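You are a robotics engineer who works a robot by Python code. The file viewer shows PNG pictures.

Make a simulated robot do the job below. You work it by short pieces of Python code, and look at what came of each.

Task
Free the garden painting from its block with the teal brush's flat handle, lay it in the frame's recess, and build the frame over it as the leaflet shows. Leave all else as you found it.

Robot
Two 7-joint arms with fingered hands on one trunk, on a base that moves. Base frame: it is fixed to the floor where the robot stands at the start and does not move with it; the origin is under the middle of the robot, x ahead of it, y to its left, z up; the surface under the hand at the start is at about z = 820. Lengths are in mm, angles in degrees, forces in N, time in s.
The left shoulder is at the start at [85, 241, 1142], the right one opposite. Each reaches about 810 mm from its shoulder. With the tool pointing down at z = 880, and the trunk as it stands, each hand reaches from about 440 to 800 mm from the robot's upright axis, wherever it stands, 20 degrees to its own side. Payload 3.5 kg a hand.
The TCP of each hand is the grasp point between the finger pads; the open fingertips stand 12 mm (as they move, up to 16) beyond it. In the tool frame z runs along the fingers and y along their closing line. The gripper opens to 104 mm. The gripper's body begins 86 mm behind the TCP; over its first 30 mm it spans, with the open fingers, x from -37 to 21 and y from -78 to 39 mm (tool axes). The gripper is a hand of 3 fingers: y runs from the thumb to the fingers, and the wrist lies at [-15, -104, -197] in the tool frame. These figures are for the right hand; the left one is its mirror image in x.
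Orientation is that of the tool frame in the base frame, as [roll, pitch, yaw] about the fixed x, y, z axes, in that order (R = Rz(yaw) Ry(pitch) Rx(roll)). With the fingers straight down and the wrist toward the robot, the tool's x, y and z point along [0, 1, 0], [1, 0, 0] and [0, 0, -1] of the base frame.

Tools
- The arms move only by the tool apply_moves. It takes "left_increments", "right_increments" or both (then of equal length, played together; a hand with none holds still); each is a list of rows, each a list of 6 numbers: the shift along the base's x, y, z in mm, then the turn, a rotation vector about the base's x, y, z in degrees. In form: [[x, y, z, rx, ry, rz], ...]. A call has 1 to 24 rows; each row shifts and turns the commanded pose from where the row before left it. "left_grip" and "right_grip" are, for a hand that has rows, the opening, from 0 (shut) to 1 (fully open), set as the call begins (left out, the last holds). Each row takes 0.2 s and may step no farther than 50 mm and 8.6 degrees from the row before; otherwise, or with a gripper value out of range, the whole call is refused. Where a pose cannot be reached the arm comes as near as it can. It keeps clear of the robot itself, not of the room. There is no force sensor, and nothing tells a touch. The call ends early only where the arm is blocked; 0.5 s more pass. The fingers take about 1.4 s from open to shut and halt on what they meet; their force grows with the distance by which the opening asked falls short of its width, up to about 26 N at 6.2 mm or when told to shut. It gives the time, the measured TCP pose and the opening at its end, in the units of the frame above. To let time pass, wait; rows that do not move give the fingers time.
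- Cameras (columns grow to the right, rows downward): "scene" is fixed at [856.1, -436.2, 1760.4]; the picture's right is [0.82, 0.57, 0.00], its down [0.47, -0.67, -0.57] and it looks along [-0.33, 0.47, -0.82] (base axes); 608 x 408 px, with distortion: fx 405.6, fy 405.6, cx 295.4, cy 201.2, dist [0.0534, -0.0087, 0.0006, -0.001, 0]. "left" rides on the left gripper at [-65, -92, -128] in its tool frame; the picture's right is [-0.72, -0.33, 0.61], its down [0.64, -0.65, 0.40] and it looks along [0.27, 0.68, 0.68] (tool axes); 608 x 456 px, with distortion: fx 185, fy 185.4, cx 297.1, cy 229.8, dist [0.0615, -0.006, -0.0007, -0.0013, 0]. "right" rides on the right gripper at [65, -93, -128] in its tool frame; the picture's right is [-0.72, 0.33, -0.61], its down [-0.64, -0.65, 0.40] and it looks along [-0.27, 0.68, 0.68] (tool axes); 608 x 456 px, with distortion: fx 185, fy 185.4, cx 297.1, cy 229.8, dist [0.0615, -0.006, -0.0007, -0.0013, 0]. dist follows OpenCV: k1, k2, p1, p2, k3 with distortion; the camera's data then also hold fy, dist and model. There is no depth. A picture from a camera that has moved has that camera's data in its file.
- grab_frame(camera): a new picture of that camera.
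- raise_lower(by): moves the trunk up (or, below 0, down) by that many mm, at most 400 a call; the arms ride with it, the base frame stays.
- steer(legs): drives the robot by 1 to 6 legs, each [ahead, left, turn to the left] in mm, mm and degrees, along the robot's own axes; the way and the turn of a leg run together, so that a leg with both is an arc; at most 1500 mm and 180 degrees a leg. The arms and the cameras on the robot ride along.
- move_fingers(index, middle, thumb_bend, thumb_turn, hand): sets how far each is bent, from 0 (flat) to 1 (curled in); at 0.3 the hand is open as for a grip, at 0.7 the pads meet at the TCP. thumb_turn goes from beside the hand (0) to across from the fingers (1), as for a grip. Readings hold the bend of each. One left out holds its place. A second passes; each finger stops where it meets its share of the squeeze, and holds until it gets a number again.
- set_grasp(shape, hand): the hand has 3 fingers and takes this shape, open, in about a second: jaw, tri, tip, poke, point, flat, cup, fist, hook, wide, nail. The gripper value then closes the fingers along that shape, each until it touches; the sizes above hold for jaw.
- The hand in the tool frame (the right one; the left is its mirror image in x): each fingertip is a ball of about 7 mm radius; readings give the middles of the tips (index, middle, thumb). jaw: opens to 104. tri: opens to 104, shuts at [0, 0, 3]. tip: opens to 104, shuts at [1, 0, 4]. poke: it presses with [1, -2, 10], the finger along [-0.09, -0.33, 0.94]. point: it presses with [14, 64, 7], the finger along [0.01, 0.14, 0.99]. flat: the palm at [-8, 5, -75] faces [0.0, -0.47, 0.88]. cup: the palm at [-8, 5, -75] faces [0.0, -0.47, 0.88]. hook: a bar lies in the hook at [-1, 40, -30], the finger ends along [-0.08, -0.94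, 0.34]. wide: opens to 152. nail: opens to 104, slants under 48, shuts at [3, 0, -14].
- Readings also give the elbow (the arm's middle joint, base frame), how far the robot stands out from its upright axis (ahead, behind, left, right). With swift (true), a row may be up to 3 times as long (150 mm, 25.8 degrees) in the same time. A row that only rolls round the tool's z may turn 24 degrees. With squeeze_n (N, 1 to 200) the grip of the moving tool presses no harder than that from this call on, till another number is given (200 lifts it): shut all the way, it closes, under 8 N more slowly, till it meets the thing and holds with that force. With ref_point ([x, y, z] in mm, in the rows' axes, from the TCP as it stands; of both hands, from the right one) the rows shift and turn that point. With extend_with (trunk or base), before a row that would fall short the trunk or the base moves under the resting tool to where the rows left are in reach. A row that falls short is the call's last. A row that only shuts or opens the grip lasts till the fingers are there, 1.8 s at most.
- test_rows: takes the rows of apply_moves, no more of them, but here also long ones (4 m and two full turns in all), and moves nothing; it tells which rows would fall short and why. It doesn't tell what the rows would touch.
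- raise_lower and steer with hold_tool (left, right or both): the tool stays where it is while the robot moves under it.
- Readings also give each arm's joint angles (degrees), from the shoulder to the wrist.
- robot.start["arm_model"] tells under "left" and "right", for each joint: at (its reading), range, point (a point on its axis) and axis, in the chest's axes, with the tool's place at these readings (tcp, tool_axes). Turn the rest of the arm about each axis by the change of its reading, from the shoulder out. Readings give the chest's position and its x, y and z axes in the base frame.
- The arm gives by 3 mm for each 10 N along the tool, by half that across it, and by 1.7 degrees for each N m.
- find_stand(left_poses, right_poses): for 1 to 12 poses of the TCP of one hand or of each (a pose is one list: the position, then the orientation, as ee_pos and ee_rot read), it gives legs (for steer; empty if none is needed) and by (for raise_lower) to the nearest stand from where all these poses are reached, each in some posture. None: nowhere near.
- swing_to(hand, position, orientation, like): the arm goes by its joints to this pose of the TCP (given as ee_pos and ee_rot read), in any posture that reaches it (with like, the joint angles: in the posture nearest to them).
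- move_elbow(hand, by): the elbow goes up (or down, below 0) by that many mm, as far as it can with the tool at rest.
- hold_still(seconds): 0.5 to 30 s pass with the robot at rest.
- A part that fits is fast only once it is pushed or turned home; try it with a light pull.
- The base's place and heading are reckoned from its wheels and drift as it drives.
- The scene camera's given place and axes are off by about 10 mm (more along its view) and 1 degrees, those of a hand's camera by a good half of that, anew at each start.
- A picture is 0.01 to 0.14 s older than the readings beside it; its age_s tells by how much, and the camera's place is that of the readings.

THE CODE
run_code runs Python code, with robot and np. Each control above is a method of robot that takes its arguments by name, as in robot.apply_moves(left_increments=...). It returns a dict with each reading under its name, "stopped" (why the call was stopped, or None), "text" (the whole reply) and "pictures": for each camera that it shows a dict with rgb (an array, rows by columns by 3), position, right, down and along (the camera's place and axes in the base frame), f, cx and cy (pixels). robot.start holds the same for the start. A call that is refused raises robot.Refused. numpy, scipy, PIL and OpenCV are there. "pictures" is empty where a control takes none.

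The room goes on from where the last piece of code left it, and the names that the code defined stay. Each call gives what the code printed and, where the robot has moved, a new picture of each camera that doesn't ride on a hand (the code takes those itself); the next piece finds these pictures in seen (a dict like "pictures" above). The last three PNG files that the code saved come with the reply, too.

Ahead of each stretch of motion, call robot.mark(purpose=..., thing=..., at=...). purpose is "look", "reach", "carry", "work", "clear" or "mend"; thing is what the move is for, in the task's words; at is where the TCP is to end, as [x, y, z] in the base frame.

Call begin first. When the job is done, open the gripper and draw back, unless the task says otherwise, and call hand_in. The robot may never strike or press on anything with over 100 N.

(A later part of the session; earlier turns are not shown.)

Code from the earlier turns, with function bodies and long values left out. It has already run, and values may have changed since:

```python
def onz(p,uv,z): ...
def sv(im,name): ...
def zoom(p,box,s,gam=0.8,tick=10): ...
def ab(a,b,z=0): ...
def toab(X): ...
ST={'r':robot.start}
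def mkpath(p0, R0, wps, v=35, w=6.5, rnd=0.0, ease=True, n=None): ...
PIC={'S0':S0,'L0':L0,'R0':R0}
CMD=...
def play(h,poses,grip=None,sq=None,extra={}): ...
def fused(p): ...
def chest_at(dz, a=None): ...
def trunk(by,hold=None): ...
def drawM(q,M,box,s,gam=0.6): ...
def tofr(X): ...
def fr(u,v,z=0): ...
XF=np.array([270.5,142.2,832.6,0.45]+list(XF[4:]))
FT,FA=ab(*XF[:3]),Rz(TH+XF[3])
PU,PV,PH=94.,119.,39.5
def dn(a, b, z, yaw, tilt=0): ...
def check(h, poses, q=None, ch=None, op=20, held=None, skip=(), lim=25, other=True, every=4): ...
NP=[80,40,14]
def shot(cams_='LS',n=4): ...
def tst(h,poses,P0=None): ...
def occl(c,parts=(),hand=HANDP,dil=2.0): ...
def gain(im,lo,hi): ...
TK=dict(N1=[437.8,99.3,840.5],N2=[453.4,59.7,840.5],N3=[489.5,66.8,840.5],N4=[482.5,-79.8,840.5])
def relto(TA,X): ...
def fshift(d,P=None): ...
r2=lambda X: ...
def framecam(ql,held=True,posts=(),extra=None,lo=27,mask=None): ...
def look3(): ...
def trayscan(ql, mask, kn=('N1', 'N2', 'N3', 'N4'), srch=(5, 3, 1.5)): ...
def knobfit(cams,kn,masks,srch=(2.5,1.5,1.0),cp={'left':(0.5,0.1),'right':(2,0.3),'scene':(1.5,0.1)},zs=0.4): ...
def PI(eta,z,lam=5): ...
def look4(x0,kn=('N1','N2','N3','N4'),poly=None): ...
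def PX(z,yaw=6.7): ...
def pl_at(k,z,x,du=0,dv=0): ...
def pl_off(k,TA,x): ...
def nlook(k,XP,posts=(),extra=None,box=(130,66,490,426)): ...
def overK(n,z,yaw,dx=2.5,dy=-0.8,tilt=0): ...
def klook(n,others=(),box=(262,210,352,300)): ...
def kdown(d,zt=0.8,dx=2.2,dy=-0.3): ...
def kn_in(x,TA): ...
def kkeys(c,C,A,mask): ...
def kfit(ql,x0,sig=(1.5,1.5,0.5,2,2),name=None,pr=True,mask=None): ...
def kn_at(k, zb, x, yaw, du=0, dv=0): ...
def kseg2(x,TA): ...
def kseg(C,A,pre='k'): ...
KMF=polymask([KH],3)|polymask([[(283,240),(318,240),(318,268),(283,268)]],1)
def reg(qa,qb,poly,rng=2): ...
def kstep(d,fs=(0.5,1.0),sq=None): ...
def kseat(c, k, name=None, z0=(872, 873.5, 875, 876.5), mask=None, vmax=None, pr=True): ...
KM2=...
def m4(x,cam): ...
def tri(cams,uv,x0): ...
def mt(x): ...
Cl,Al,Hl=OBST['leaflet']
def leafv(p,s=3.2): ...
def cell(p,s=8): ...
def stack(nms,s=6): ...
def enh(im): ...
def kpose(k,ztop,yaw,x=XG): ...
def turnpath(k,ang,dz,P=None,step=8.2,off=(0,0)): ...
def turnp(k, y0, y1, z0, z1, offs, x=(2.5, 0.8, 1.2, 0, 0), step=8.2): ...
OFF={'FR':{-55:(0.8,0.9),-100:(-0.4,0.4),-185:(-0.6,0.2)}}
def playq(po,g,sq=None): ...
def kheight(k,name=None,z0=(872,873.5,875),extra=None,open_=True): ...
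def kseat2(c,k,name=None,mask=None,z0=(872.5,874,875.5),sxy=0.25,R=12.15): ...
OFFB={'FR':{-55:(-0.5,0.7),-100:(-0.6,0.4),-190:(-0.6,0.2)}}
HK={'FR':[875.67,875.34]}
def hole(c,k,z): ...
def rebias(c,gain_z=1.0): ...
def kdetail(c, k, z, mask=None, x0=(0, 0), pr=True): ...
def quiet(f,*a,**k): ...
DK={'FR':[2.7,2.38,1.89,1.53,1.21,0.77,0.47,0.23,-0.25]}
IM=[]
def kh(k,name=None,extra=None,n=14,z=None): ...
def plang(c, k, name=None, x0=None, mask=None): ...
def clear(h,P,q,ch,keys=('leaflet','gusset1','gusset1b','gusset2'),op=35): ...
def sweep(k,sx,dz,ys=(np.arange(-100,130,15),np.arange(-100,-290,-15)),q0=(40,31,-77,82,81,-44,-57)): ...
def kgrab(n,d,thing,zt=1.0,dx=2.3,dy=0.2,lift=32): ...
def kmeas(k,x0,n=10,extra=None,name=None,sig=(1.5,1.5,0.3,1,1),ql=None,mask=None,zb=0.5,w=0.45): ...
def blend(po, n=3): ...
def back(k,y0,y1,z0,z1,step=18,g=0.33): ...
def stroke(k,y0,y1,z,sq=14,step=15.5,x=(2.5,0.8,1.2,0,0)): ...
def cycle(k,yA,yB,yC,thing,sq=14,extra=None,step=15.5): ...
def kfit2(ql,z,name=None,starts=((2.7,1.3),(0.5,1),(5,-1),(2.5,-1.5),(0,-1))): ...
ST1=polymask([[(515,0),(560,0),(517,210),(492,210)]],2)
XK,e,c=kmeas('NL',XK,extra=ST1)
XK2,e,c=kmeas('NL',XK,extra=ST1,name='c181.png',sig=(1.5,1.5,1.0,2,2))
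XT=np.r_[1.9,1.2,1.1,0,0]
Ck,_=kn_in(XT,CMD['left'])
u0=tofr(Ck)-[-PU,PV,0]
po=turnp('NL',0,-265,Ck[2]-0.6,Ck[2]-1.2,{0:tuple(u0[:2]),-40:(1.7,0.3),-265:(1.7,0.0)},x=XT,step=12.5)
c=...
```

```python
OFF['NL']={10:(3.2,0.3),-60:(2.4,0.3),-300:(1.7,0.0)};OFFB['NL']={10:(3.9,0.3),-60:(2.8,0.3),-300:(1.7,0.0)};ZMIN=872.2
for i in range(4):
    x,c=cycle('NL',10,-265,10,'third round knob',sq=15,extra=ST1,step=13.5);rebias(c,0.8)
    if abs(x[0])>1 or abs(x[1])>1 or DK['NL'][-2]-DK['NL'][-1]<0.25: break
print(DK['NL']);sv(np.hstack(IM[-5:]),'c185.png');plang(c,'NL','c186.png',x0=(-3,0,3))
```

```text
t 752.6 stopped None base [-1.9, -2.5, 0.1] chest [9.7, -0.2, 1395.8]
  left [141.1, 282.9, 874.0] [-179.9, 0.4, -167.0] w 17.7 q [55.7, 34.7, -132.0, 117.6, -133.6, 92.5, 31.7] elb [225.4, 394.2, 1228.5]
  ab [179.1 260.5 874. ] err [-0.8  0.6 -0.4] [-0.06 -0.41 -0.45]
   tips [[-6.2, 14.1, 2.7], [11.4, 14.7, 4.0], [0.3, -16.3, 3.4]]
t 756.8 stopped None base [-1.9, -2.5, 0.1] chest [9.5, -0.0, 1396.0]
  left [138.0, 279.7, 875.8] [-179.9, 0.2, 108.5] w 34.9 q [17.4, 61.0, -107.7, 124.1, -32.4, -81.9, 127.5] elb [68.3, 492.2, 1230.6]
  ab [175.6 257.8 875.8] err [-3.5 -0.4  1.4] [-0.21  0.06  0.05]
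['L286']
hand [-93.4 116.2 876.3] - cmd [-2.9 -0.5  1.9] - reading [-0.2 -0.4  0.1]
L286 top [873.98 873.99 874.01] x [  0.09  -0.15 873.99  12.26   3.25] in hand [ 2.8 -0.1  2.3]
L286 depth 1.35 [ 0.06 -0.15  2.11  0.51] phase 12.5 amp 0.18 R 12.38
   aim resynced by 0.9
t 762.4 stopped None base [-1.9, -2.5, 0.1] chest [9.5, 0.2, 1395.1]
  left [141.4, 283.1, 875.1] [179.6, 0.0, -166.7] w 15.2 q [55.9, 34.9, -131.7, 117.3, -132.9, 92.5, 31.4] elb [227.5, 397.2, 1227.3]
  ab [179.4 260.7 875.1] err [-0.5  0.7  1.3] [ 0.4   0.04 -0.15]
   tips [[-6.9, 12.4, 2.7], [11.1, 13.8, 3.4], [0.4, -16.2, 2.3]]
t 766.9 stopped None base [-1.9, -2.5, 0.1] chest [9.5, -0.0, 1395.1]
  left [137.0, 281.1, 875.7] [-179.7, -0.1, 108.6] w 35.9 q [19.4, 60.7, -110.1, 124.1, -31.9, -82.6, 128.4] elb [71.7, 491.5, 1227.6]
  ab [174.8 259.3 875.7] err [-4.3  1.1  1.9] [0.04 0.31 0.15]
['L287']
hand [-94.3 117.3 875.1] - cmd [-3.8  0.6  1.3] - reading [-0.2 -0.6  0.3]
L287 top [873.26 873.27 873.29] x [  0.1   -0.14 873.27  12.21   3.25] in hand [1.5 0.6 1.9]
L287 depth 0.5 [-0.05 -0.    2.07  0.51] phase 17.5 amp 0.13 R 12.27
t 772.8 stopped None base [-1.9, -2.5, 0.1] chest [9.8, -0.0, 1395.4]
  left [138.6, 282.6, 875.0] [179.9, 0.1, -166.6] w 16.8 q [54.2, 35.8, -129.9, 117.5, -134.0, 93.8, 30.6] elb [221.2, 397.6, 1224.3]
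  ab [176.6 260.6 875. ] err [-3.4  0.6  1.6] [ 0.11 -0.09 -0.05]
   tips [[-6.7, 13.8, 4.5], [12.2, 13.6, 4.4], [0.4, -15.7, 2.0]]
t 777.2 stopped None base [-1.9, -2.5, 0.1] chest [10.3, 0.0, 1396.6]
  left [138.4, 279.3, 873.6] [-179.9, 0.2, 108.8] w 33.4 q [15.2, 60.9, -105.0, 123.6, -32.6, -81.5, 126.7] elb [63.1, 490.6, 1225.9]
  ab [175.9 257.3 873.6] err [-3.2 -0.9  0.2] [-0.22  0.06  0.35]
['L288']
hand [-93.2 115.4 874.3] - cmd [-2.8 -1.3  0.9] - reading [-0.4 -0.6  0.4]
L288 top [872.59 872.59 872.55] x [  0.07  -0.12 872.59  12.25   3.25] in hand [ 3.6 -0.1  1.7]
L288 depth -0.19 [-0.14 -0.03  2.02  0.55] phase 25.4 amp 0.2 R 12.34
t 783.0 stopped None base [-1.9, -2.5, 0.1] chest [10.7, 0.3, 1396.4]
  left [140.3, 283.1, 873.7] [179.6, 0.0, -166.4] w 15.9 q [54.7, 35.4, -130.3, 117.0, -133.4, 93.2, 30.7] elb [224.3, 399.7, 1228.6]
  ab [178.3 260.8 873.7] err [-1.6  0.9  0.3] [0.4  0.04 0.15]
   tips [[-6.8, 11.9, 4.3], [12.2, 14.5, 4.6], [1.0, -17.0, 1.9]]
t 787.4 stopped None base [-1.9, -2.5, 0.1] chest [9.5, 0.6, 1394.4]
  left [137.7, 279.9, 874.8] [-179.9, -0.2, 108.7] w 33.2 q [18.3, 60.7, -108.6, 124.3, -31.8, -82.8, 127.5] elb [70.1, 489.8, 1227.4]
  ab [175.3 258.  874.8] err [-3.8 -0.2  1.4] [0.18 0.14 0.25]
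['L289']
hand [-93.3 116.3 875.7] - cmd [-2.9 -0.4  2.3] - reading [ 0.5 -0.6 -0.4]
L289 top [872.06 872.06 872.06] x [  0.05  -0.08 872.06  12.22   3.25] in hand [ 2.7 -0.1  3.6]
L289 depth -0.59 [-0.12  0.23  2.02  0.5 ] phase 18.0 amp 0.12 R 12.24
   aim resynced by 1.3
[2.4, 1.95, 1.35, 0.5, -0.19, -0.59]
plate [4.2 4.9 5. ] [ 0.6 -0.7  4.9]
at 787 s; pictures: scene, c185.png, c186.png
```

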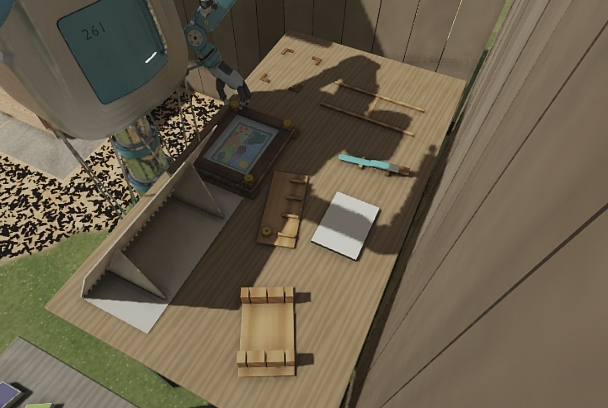

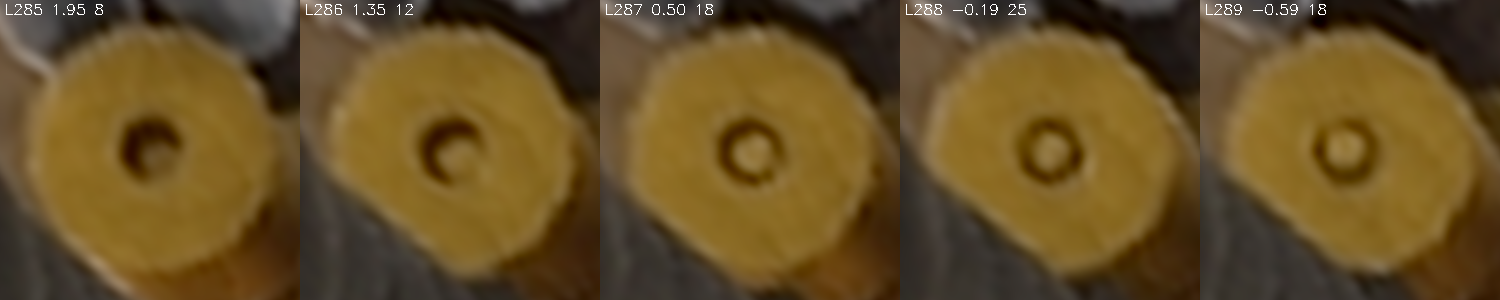

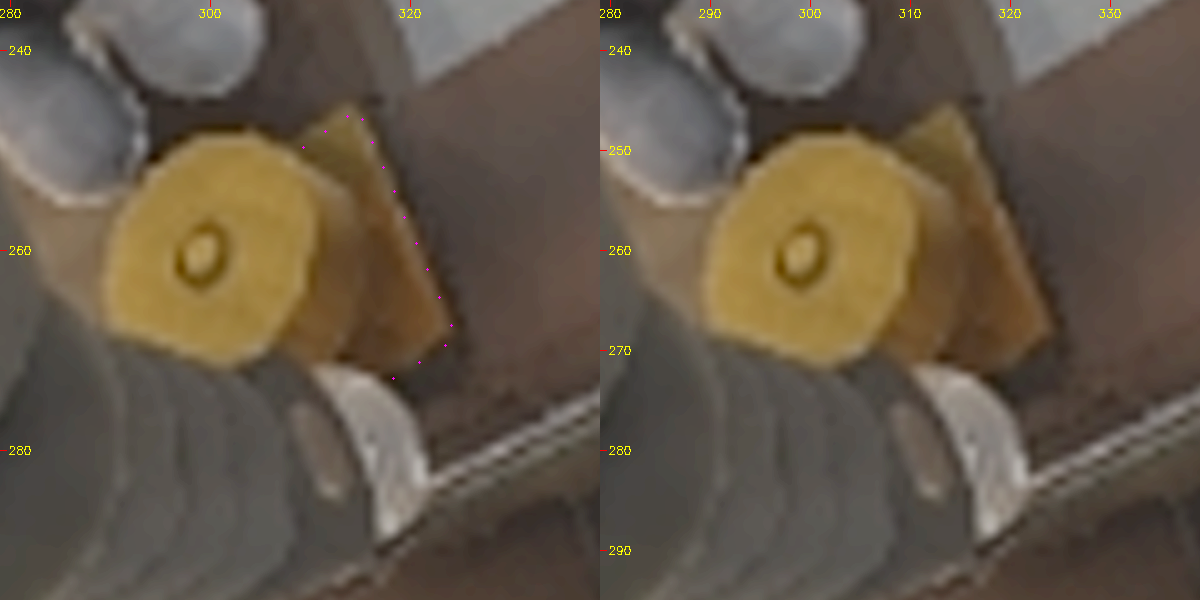

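```python
robot.mark(purpose='work',thing='third round knob',at=kpose('NL',872,-265)[0].tolist())
stroke('NL',10,-265,872.4,16,13.5);print(ST['r']['left_fingertips'],ST['r']['left_bend'])
ql,=shot('L',10);c=framecam(ql,mask=KMF);print(np.round(relto(c['TA'],fr(-PU,PV,871.3-XF[2])),1))
b=(272,230,332,290);sv(np.hstack([gain(drawM(c,kseg(fr(-PU,PV,871.3-XF[2]),FA),b,11,0.6),20,200),gain(zoom(c,b,11,0.6),20,200)]),'c187.png')
```

```text
t 793.4 stopped None base [-1.8, -2.5, 0.1] chest [10.5, 0.3, 1396.6]
  left [144.2, 284.2, 876.5] [179.8, 0.5, -166.5] w 14.1 q [52.9, 37.2, -127.5, 117.7, -135.2, 95.4, 29.2] elb [218.6, 405.6, 1220.7]
  ab [182.3 261.4 876.5] err [2.4 1.4 3.6] [ 0.25 -0.48  0.05]
[[-5.4, 9.6, 3.6], [11.0, 15.8, 4.2], [-7.1, -6.5, 1.3]] [0.7, 0.63, 0.65, 0.99]
['L290']
hand [-86.4 119.5 877.1] - cmd [3.3 1.1 4.2] - reading [0.4 0.3 0.1]
[7.7 0.1 5.7]
at 793 s; pictures: scene, c187.png
```

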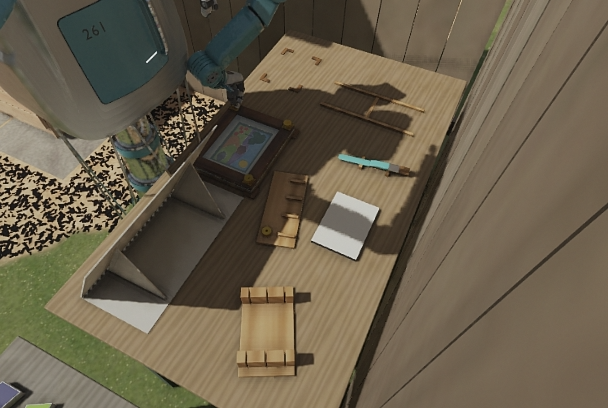

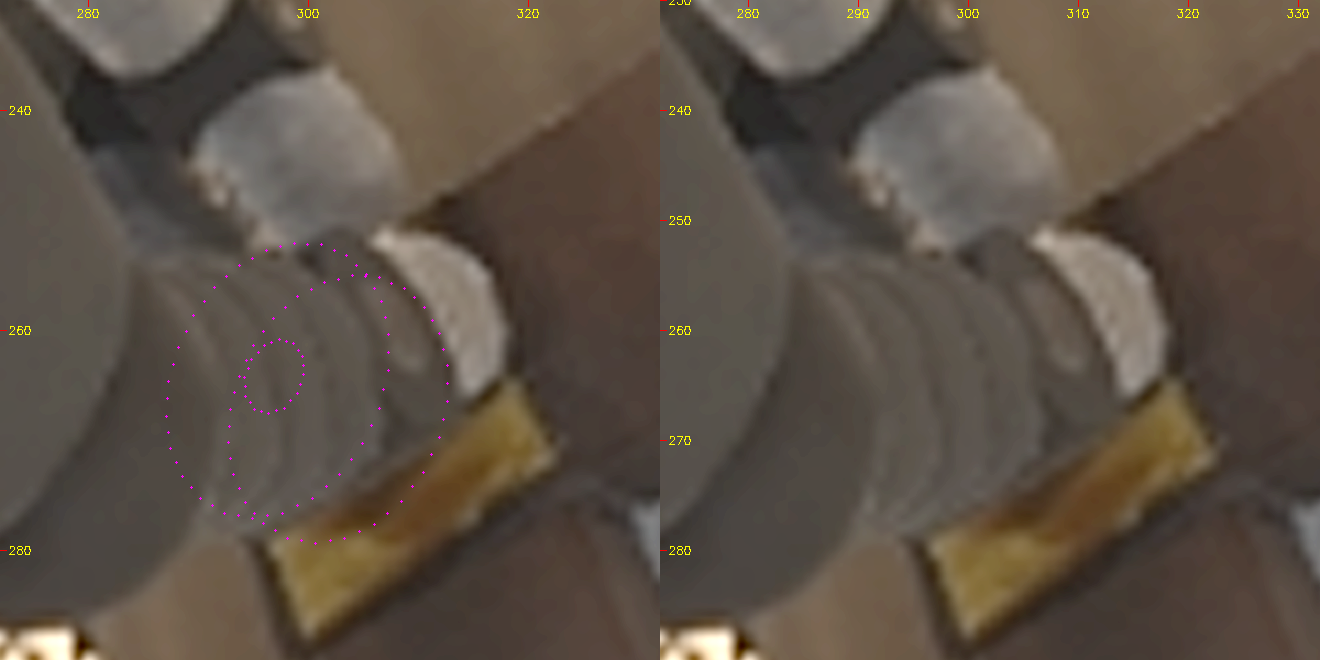

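```python
robot.mark(purpose='work',thing='third round knob',at=kpose('NL',872,-150)[0].tolist())
CMD['left']=(CMD['left'][0]+np.array([0,0,1.5]),CMD['left'][1])
back('NL',-265,-150,872.5,872.0)
x,c=kh('NL',z=871.3,n=24);cA=c;plang(c,'NL','c188.png',x0=(-3,0,3,6));print(np.round(FA.T@(c['TA'][0]-CMD['left'][0]),1))
```

```text
t 795.4 stopped None base [-1.9, -2.5, 0.1] chest [8.4, -0.7, 1394.9]
  left [135.7, 283.8, 872.8] [-180.0, 0.2, -51.0] w 35.8 q [37.7, 64.8, -96.3, 106.6, -89.3, 52.3, 69.2] elb [118.5, 499.4, 1271.6]
  ab [173.9 262.2 872.8] err [-3.5 -1.1 -0.4] [0.17 0.1  0.55]
['L291']
hand [-94.8 121.4 873.7] - cmd [-2.6 -0.4  0.5] - reading [0.5 0.  0.3]
L291 top [871.68 871.66 871.74] x [  0.12  -0.09 871.68  12.08   3.25] in hand [2.6 0.5 2. ]
L291 depth 3.03 [-0.07  0.03  2.1   0.5 ] phase 1.2 amp 0.1 R 12.23
plate [5.7 5.8 6.  5.9] [-0.4  0.   5.9]
[-2.6 -0.4  0.5]
at 795 s; pictures: scene, c188.png
```

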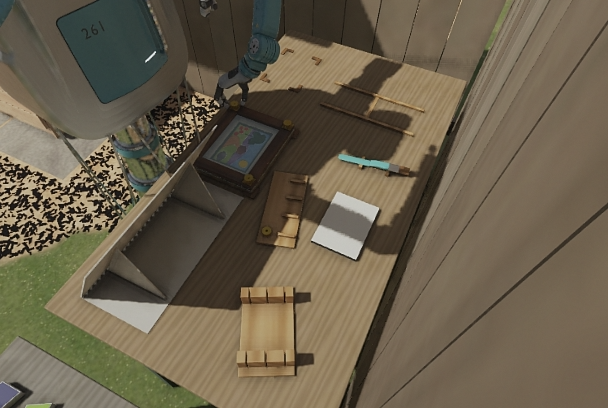

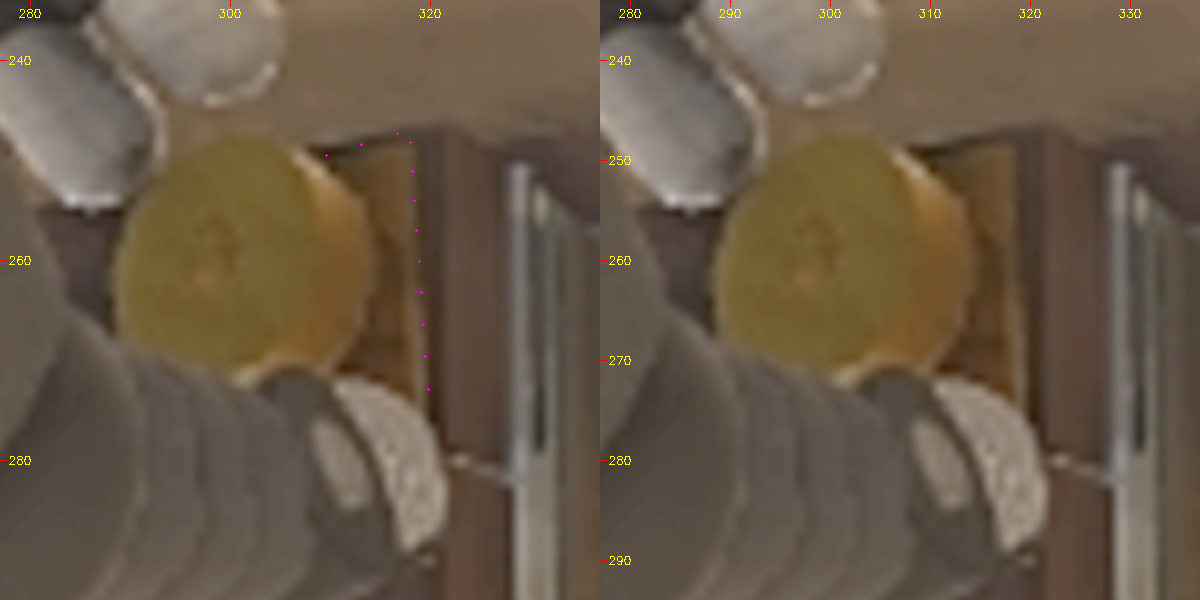

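```python
robot.mark(purpose='work',thing='third round knob',at=kpose('NL',872,-215)[0].tolist())
OFF['NL'][-150]=(2.4,0.3);OFF['NL'][-215]=(2.0,0.2)
playq([CMD['left']]+blend(turnp('NL',-150,-215,872.0,871.8,OFF['NL'],step=10)),0,20);print(ST['r']['left_fingertips'],ST['r']['left_bend'])
robot.mark(purpose='clear',thing='third round knob',at=kpose('NL',890,-150)[0].tolist())
P=CMD['left'];po=[fshift([0,0,0.5],P)]+turnp('NL',-215,-150,873,884,OFFB['NL'],step=16);playq(po,0.36,14)
x,c=kh('NL',z=871.3,n=24);cB=c;plang(c,'NL','c189.png',x0=(-3,0,3,6));sv(np.hstack(IM[-2:]),'c190.png')
sv(zoom(c,(0,0,608,456),2,0.6,50),'c191.png')
```

```text
t 798.3 stopped None base [-1.9, -2.4, 0.1] chest [9.4, 1.2, 1395.5]
  left [139.5, 288.9, 871.7] [179.7, 0.4, -116.4] w 16.7 q [48.1, 48.1, -109.7, 109.8, -112.2, 82.3, 46.3] elb [185.5, 446.2, 1233.8]
  ab [178.3 266.7 871.7] err [-1.3  4.4 -1.3] [0.5  0.02 0.15]
[[-5.9, 10.4, 2.3], [9.9, 14.6, 4.3], [-6.2, -9.8, 0.6]] [0.7, 0.65, 0.65, 0.99]
refused: row 3 steps farther than a row can; nothing moved
t 801.3 stopped None base [-1.9, -2.5, 0.1] chest [9.5, -0.6, 1395.1]
  left [136.3, 284.4, 887.1] [-179.8, 0.2, -51.0] w 37.1 q [37.9, 66.8, -94.8, 109.9, -90.1, 53.8, 71.0] elb [117.8, 504.1, 1275.6]
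  ab [174.6 262.7 887.1] err [-2.8 -0.6  1.9] [ 0.27 -0.07  0.55]
['L292']
hand [-93.7 121.7 887.2] - cmd [-1.5 -0.   2. ] - reading [0.1 0.1 0.1]
L292 top [871.54 871.54 871.54] x [  0.16  -0.09 871.54  12.14   3.25] in hand [ 2.4  1.6 15.6]
L292 depth 0.32 [ 0.11 -0.07  2.1   0.5 ] phase 4.4 amp 0.06 R 12.21
plate [4.4 4.6 5.  6.3] [0.3 0.2 4.8]
at 801 s; pictures: scene, c189.png, c190.png, c191.png
```

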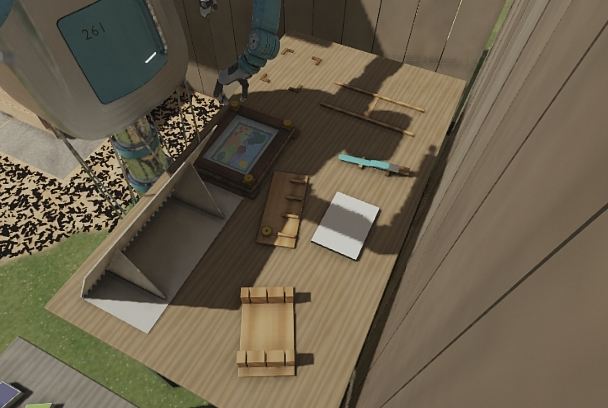

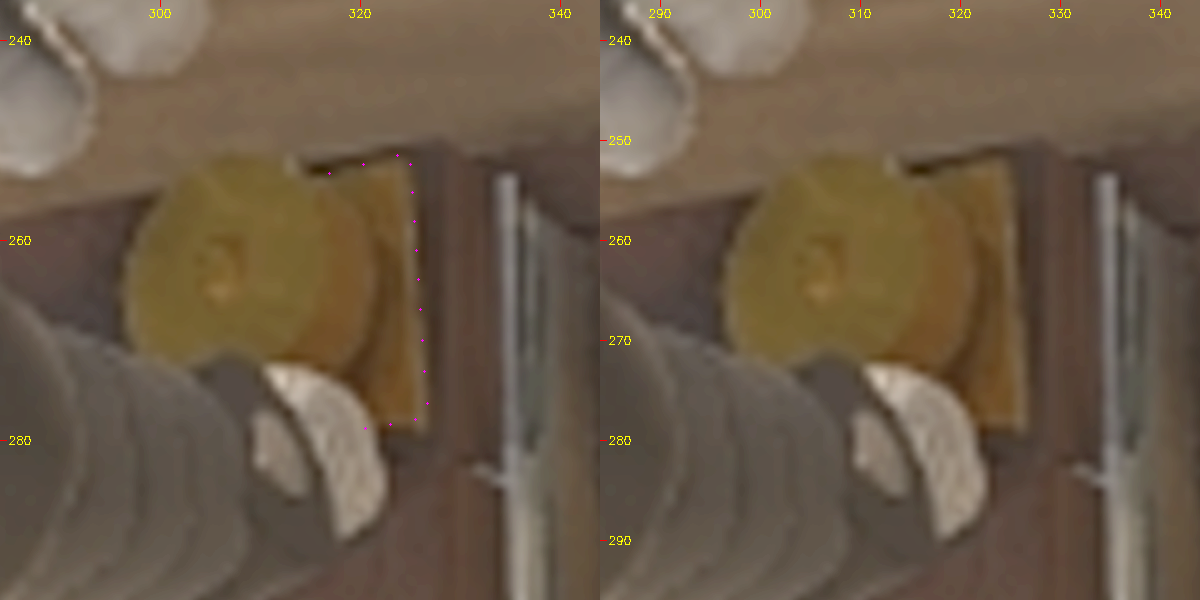

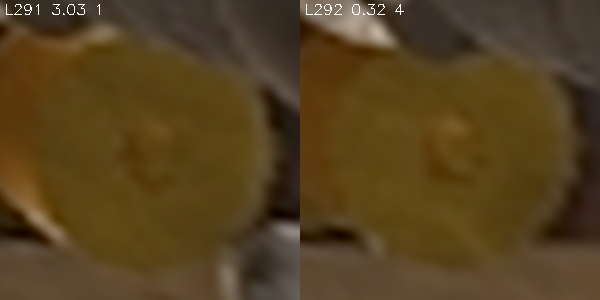

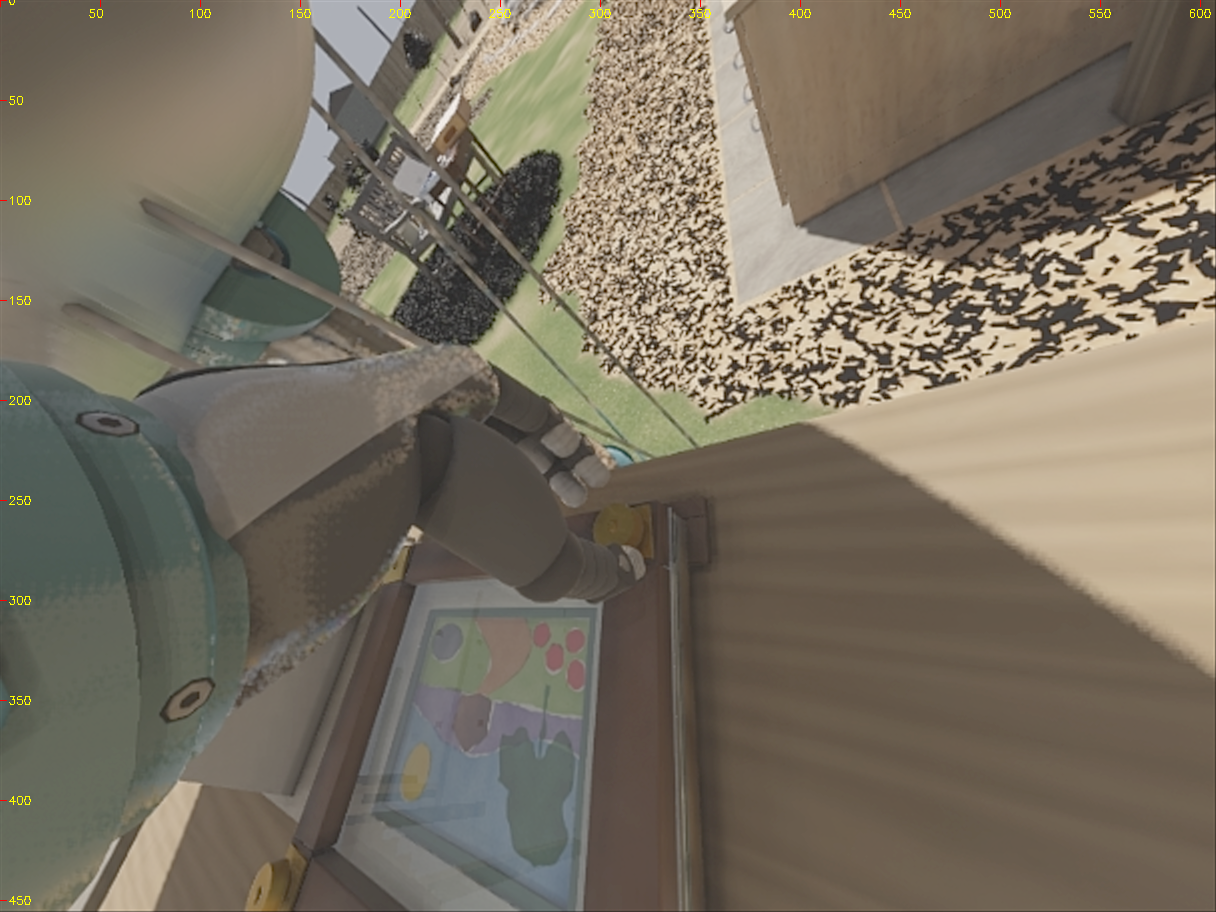

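```python
print('slab corner',np.round(onz(c,[(368,150),(400,112),(560,60)],0.0)))
P=CMD['left'];T=overK('N4',940,-73,dx=1.5,dy=0.3)
po=mkpath(*P,[(ab(200,250,915),dn(0,0,0,-143,0)[1]),(ab(440,120,945),dn(0,0,0,-90,0)[1]),(ab(483,-30,943),T[1]),T],v=42,w=8,rnd=1.0)
print([np.round(toab(p[0])).astype(int).tolist() for p in po]);q=check('left',po,op=36,every=3,skip=('frame','postNL','tray'),lim=50);print(tst('left',po))
check('left',[overK('N4',z,-73,dx=1.5,dy=0.3) for z in (860,841)],q=q,ch=chest_at(170),op=36,every=1,lim=60,other=False)
# leaflet's left front edge
ims=[]
for nm in ['L231','L241','L252','L257']:
    cc=quiet(framecam,fused(PIC[nm]),held=False,extra=KMF)
    M={'f':(Cl-Al[:,0]*3.5+Al[:,1]*210-Al[:,2]*152,Cl-Al[:,0]*3.5+Al[:,1]*210+Al[:,2]*60),'b':(Cl+Al[:,0]*3.5+Al[:,1]*210-Al[:,2]*152,Cl+Al[:,0]*3.5+Al[:,1]*210+Al[:,2]*60)}
    M={k+str(i):(v[0]+(v[1]-v[0])*i/10,v[0]+(v[1]-v[0])*(i+1)/10) for k,v in M.items() for i in range(10) if (v[0]+(v[1]-v[0])*(i+1)/10-np.array(cc['position']))@np.array(cc['along'])>15}
    ims.append(drawM(cc,M,(288,0,608,240),2.2,0.6))
sv(np.vstack([np.hstack(ims[:2]),np.hstack(ims[2:])]),'c192.png')
```

```text
slab corner [[ -953.   -17.     0.]
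 [-1196.   181.     0.]
 [-1057.   789.     0.]]
[[187, 257, 898], [212, 244, 912], [243, 227, 920], [277, 208, 925], [311, 190, 929], [344, 172, 933], [378, 154, 937], [411, 135, 941], [436, 110, 944], [452, 76, 944], [463, 39, 944], [474, 1, 943], [480, -37, 942], [482, -70, 941], [482, -87, 940]]
   0 [187 257 898] [ 34  68 -88 111 -89  57  72] 0.0
   3 [277 208 925] [ 38  62 -78 105 -82  56  88] 0.0
   6 [378 154 937] [ 46  53 -77  93 -81  50 107] 0.0
   9 [452  76 944] [ 50  39 -76  83 -92  45 132] 0.0
   12 [480 -37 942] [  45   18  -62   71 -117   50  152] 0.0
   14 [482 -87 940] [  42    6  -53   63 -128   54  150] 0.0
  clearances {'railN': (30.4, 0, 'h1'), 'railL': (31.6, 0, 'h0'), 'leaflet': (44.3, 14, 'h18')}
every row is in reach
   0 [482 -87 860] [  41    6  -50   64 -130   55  149] 0.0
   1 [482 -87 841] [  42    5  -53   60 -127   51  147] 0.0
  clearances {'table': (9.7, 1, 'h1'), 'tray': (-10.3, 1, 'h2'), 'gusset1': (23.2, 1, 'h18'), 'gusset1b': (47.1, 1, 'h18')}
at 801 s; pictures: scene, c192.png
```

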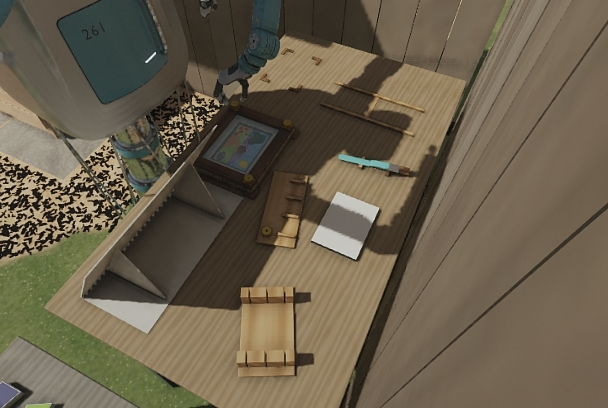

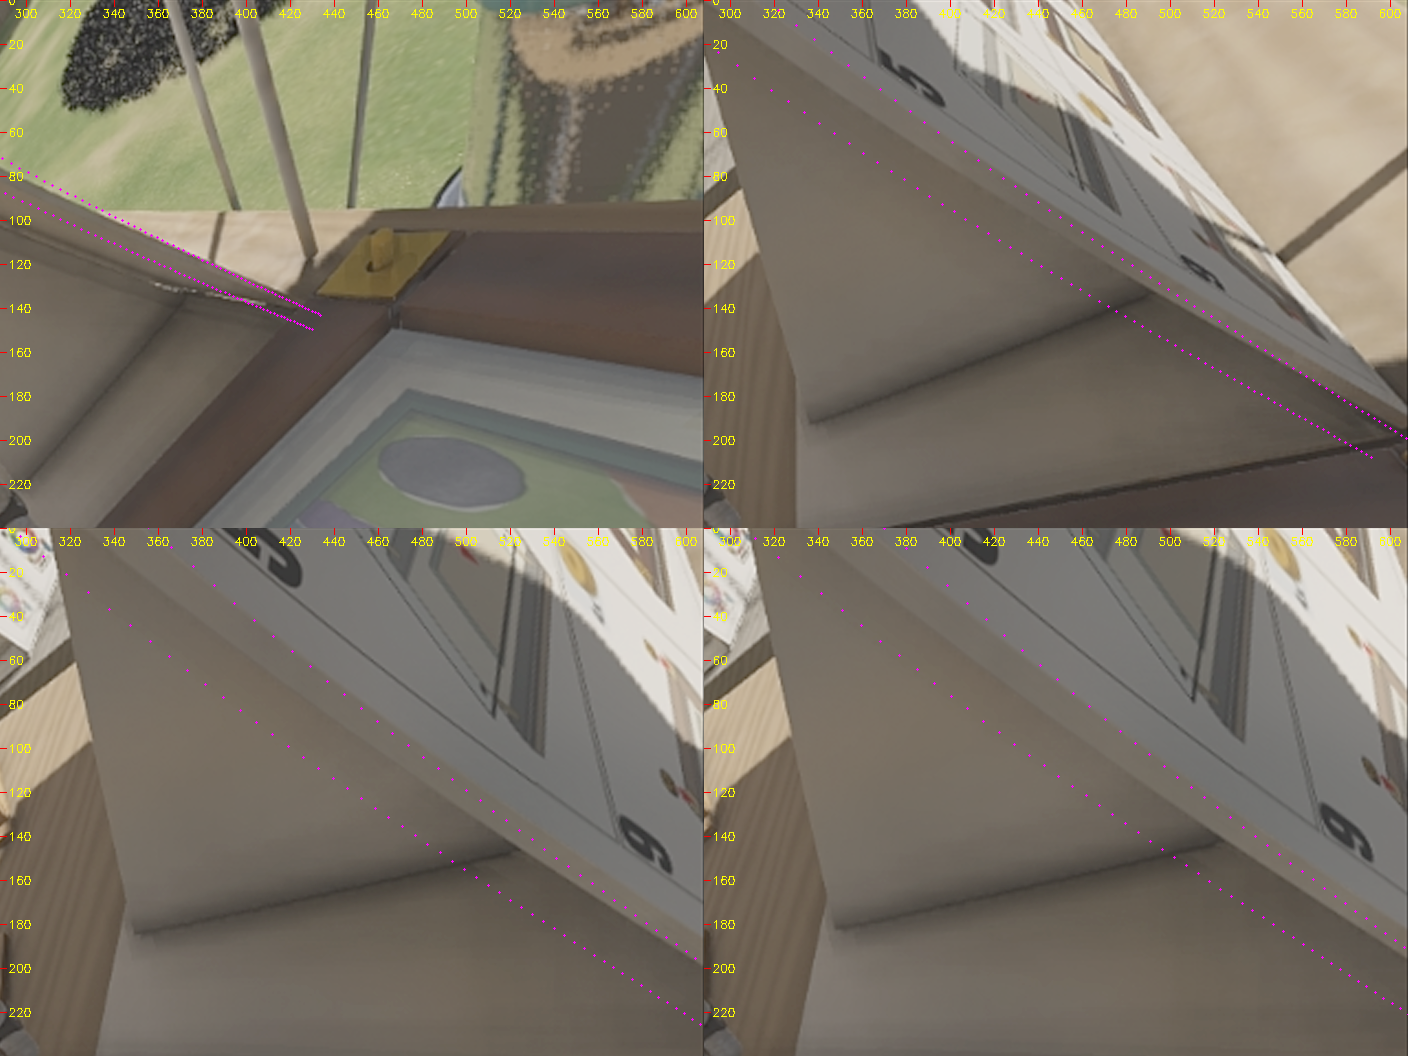

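```python
robot.mark(purpose='reach',thing='fourth round knob',at=overK('N4',841,-73)[0].tolist())
play('left',po)
ql,=shot('L',8);res,cs,M=knobfit([ql],['N4'],[occl(ql,[],dil=1.5)],cp={'left':(0.01,0.005)},srch=(4,2,1.2),zs=0.3)
sv(drawM(ql,M,(200,150,450,400),4,0.6),'c193.png');print(np.round(relto(ql['TA'],ab(*res['N4'])),1))
```

```text
t 804.7 stopped None base [-1.9, -2.5, 0.1] chest [9.5, -0.6, 1395.6]
  left [486.2, -20.9, 939.0] [-180.0, 0.1, 25.3] w 37.1 q [59.7, 12.6, -88.8, 63.4, -105.3, 35.5, 163.3] elb [284.0, 277.5, 1238.8]
  ab [478.6 -88.4 939. ] err [-3.6 -1.3 -1. ] [-0.03  0.1   0.3 ]
['L293']
{'N4': [482.8, -86.4, 840.1]}
[ 4.  -0.7 99.7]
at 805 s; pictures: scene, c193.png
```

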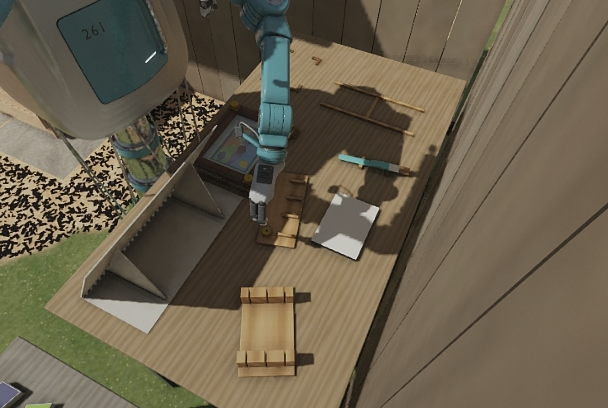

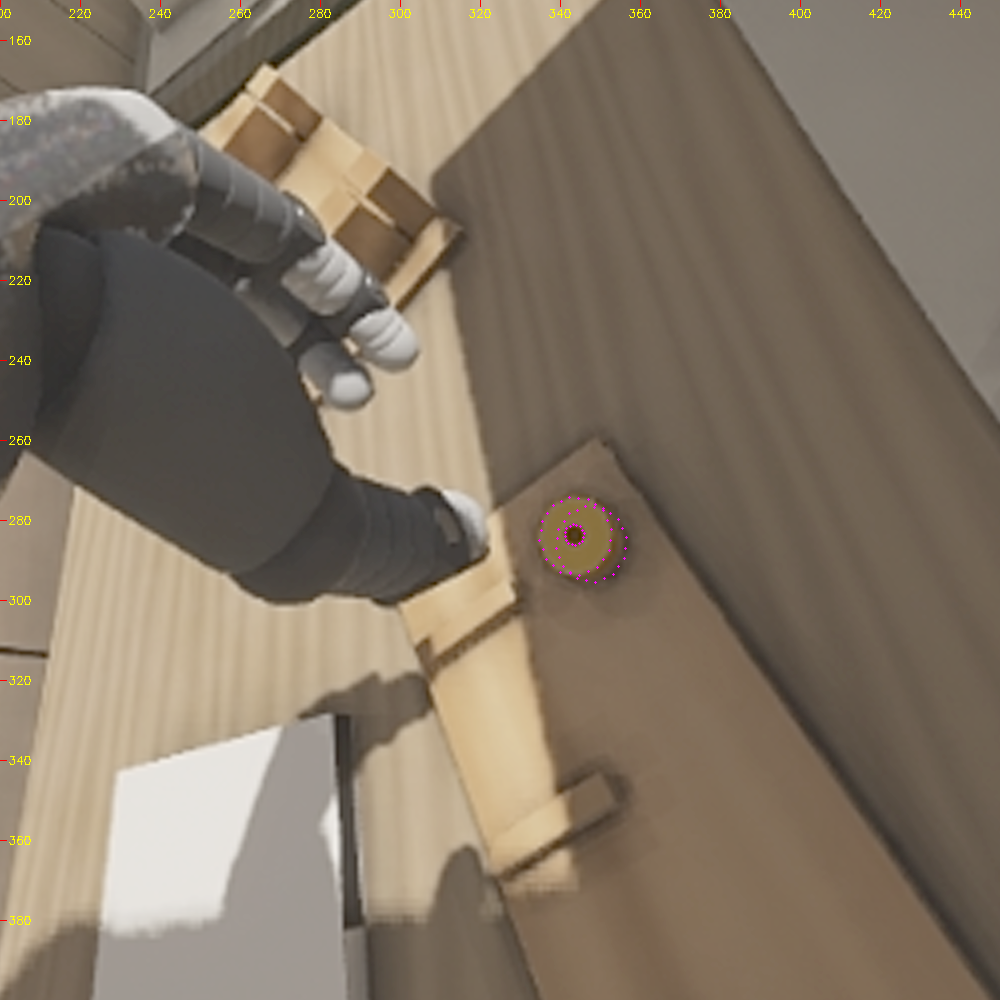

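```python
TK['N4']=list(res['N4'])
trunk(-75)
ql,d,res=klook('N4')
t=robot.test_rows(left_increments=[[0,0,0,0,0,0]]);print(t['text'],np.round(CMD['left'][0]+np.array(ST['r']['left_fingertips'])@CMD['left'][1].T,1))
```

```text
t 806.2 stopped None base [-1.9, -2.5, 0.1] chest [18.8, -0.1, 1321.7]
  left [486.9, -18.7, 865.4] [180.0, 0.1, 25.1] w 37.1 q [47.0, 10.9, -63.7, 67.3, -123.2, 49.1, 157.5] elb [256.0, 272.2, 1112.9]
  right [346.1, -1.3, 1335.2] [-179.8, 0.2, 90.1] w 103.6 q [114.6, 10.7, -65.5, 112.8, 83.6, -115.4, 97.2] elb [314.8, -272.4, 1439.7]
  ab [479.6 -86.3 865.4] err [-2.6  0.8  0.4] [-0.03  0.1   0.1 ]
  ab [ 342.6  -49.5 1335.2] err [-0.8  2.   2.1] [-0.27  0.24  0.1 ]
['L294']
{'N4': [483.1, -86.0, 840.1]}
N4 in tool [ 3.3 -0.1 25.5] [[-5.5, 26.3, 3.3], [11.7, 25.7, 3.9], [-0.3, -25.8, 3.3]]
every row is in reach
left fingertips at the last pose, as now bent (base frame): [[492.0, -47.0, 861.0], [507.0, -39.0, 861.0], [475.0, 3.0, 862.0]] [[495.7 -45.3 861.7]
 [511.  -37.5 861.1]
 [478.4   4.1 861.7]]
at 806 s; pictures: scene, L294.png
```

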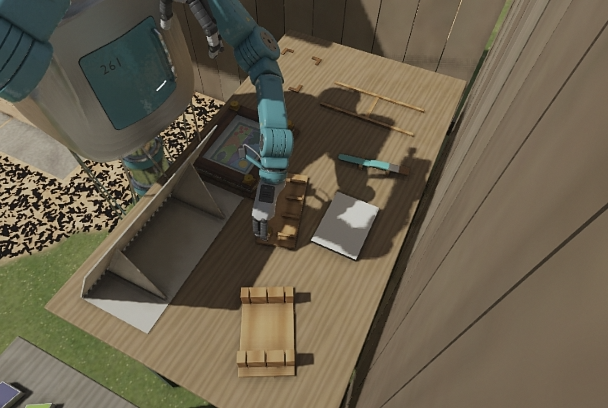

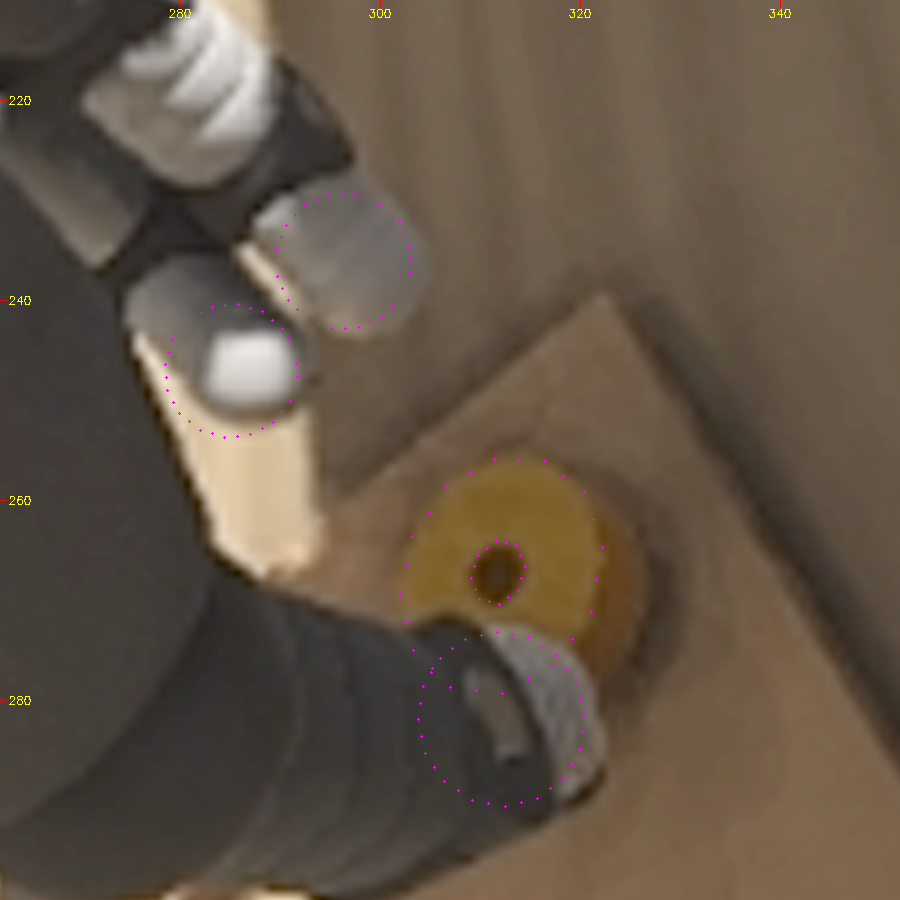

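```python
CMD['left']=(CMD['left'][0]+np.array([-3.7,-1.3,0]),CMD['left'][1]);TK['N4']=list(res['N4'])
XK=kgrab('N4',d,'fourth round knob',zt=1.8,dx=1.2,dy=0.6);print(ST['r']['left_fingertips'])
if XK is not None: ql=fused(PIC['L%d'%(NP[0]-1)]);kfit2(ql,XK[2])
```

```text
t 807.5 stopped None base [-1.9, -2.5, 0.1] chest [19.2, -0.0, 1321.6]
  left [488.9, -19.3, 840.6] [180.0, 0.2, 25.1] w 37.1 q [46.2, 8.8, -63.7, 60.9, -121.3, 45.9, 152.6] elb [252.9, 259.5, 1109.9]
  ab [481.5 -87.2 840.6] err [ 1.4 -0.6 -0.7] [-0.06  0.19  0.1 ]
['L295']
top in tool z 1.1
t 808.9 stopped None base [-1.9, -2.5, 0.1] chest [19.3, -0.0, 1321.5]
  left [488.7, -18.8, 840.5] [180.0, 0.1, 25.1] w 16.6 q [46.1, 8.9, -63.7, 61.1, -121.4, 45.9, 152.7] elb [257.2, 261.7, 1109.1]
  ab [481.3 -86.6 840.5] err [ 1.2 -0.  -0.8] [-0.03  0.1   0.1 ]
  tips [[-6.0, 13.0, 4.8], [12.0, 12.8, 4.1], [0.1, -19.2, 2.2]] bend [0.66, 0.65, 0.61, 1.0]
t 810.2 stopped None base [-1.9, -2.5, 0.1] chest [19.3, -0.0, 1321.5]
  left [489.6, -17.9, 872.5] [180.0, 0.1, 25.1] w 16.6 q [47.6, 11.1, -63.1, 67.9, -123.1, 50.3, 157.6] elb [257.3, 275.7, 1114.2]
  ab [482.3 -85.9 872.5] err [ 2.3  0.7 -0.8] [-0.03  0.1   0.1 ]
['L296']
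knob in hand [ 2.18 -0.68  1.35  0.11  0.02] 34
[[-6.0, 13.0, 4.8], [10.6, 14.1, 3.7], [0.2, -18.1, 2.5]]
knob in hand [ 2.18 -0.61  1.43  0.11 -0.01] 35
knob in hand [ 2.15 -0.6   1.41  0.18  0.06] 39
knob in hand [ 2.37 -1.02  1.4  -0.    0.2 ] 28
knob in hand [ 2.29 -0.97  1.37  0.04  0.05] 33
knob in hand [ 2.14 -0.67  1.37  0.21  0.07] 41
at 810 s; pictures: scene, L296.png
```

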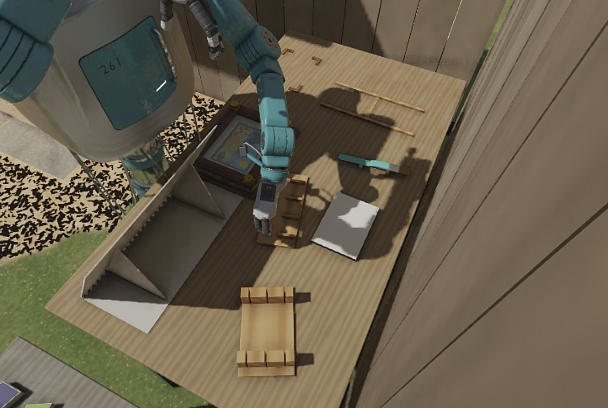

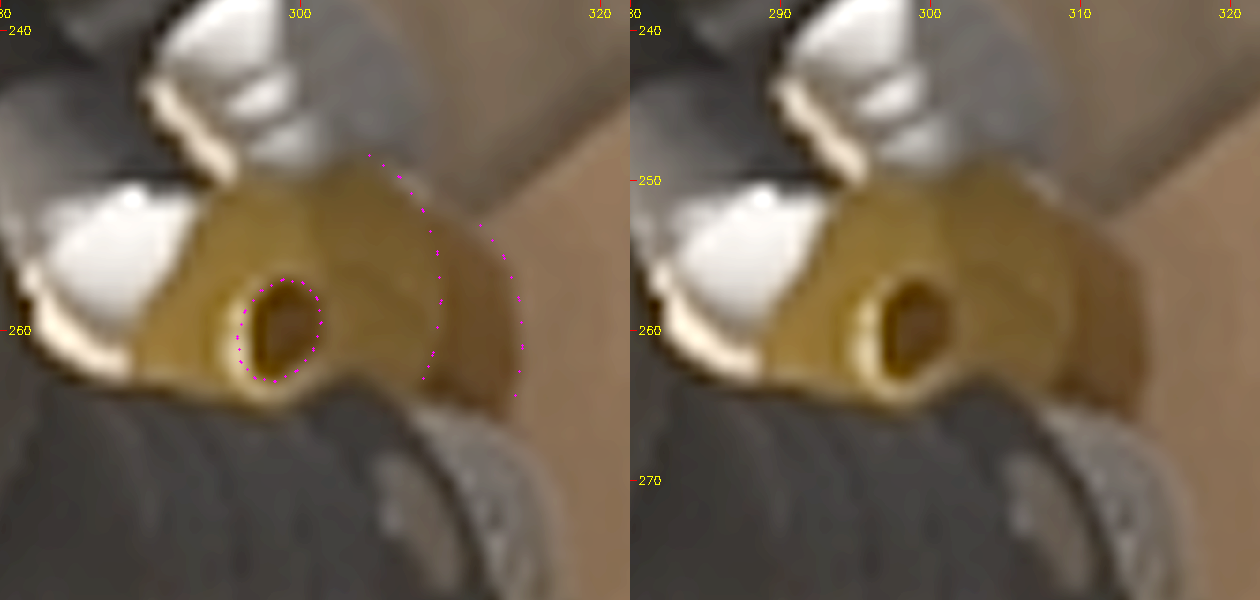

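```python
XK=np.array([2.15,-0.65,1.25,0,0]);OFF['NR']={100:(0,0),-300:(0,0)};OFFB['NR']=OFF['NR']
def shp(po,S,dz=0): return [(p+np.array([S,0,-dz]),R) for p,R in po]
W1=(ab(470,20,905),CMD['left'][1]);W2=dn(400,75,915,-100,0)
for S in (120,160,200,240):
  for dz in (0,60):
    out=[]
    for yT in (40,70):
        pre=[W1,W2]+shp([kn_at('NR',879,XK,-100),kpose('NR',874,-130),kpose('NR',874,-160)],S,dz)
        pb=shp([kpose('NR',874,y) for y in np.linspace(-160,yT,9)[1:]],S,dz);pf=shp([kpose('NR',874,y) for y in np.linspace(yT,-160,9)[1:]],S,dz)
        out.append(tst('left',pre+pb+pf)[:150].replace('\n',' '))
    print(S,dz,out)
```

```text
120 0 ['left hand would fall short: row 10, 11, 12, 13, 14, 15, 16, 17 (row 10: joint 5, 7 at its end (1 is at the shoulder); short by 2.0 mm and 24.0 degrees', 'left hand would fall short: row 9, 10, 11, 12, 13, 14, 15, 16, 17, 18 (row 9: joint 5, 7 at its end (1 is at the shoulder); short by 1.0 mm and 14.0 d']
120 60 ['left hand would fall short: row 10, 11, 12, 13, 14, 15, 16, 17 (row 10: joint 5, 7 at its end (1 is at the shoulder); short by 3.0 mm and 23.0 degrees', 'left hand would fall short: row 9, 10, 11, 12, 13, 14, 15, 16, 17, 18 (row 9: joint 5, 7 at its end (1 is at the shoulder); short by 2.0 mm and 14.0 d']
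160 0 ['left hand would fall short: row 10, 11, 12, 13, 14, 15, 16, 17 (row 10: joint 5, 7 at its end (1 is at the shoulder); short by 2.0 mm and 20.0 degrees', 'left hand would fall short: row 9, 10, 11, 12, 13, 14, 15, 16, 17, 18 (row 9: joint 5, 7 at its end (1 is at the shoulder); short by 3.0 mm and 9.0 de']
160 60 ['left hand would fall short: row 10, 11, 12, 13, 14, 15, 16, 17 (row 10: joint 5, 7 at its end (1 is at the shoulder); short by 3.0 mm and 18.0 degrees', 'left hand would fall short: row 9, 10, 11, 12, 13, 14, 15, 16, 17, 18 (row 9: joint 5, 7 at its end (1 is at the shoulder); short by 3.0 mm and 9.0 de']
200 0 ['left hand would fall short: row 10, 11, 12, 13, 14, 15, 16, 17 (row 10: joint 5, 7 at its end (1 is at the shoulder); short by 2.0 mm and 16.0 degrees', 'left hand would fall short: row 9, 10, 11, 12, 13, 14, 15, 16, 17 (row 9: joint 5, 7 at its end (1 is at the shoulder); short by 1.0 mm and 6.0 degree']
200 60 ['left hand would fall short: row 10, 11, 12, 13, 14, 15, 16, 17 (row 10: joint 5, 7 at its end (1 is at the shoulder); short by 2.0 mm and 15.0 degrees', 'left hand would fall short: row 9, 10, 11, 12, 13, 14, 15, 16, 17 (row 9: joint 5, 7 at its end (1 is at the shoulder); short by 2.0 mm and 6.0 degree']
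240 0 ['left hand would fall short: row 10, 11, 12, 13, 14, 15, 16, 17 (row 10: joint 5, 7 at its end (1 is at the shoulder); short by 2.0 mm and 13.0 degrees', 'left hand would fall short: row 9, 10, 11, 12, 13, 14, 15, 16, 17 (row 9: joint 5, 7 at its end (1 is at the shoulder); short by 1.0 mm and 3.0 degree']
240 60 ['left hand would fall short: row 10, 11, 12, 13, 14, 15, 16, 17 (row 10: joint 5, 7 at its end (1 is at the shoulder); short by 3.0 mm and 12.0 degrees', 'left hand would fall short: row 10, 11, 12, 13, 14, 15, 16, 17 (row 10: joint 5, 7 at its end (1 is at the shoulder); short by 3.0 mm and 31.0 degrees']
at 810 s; pictures: scene
```

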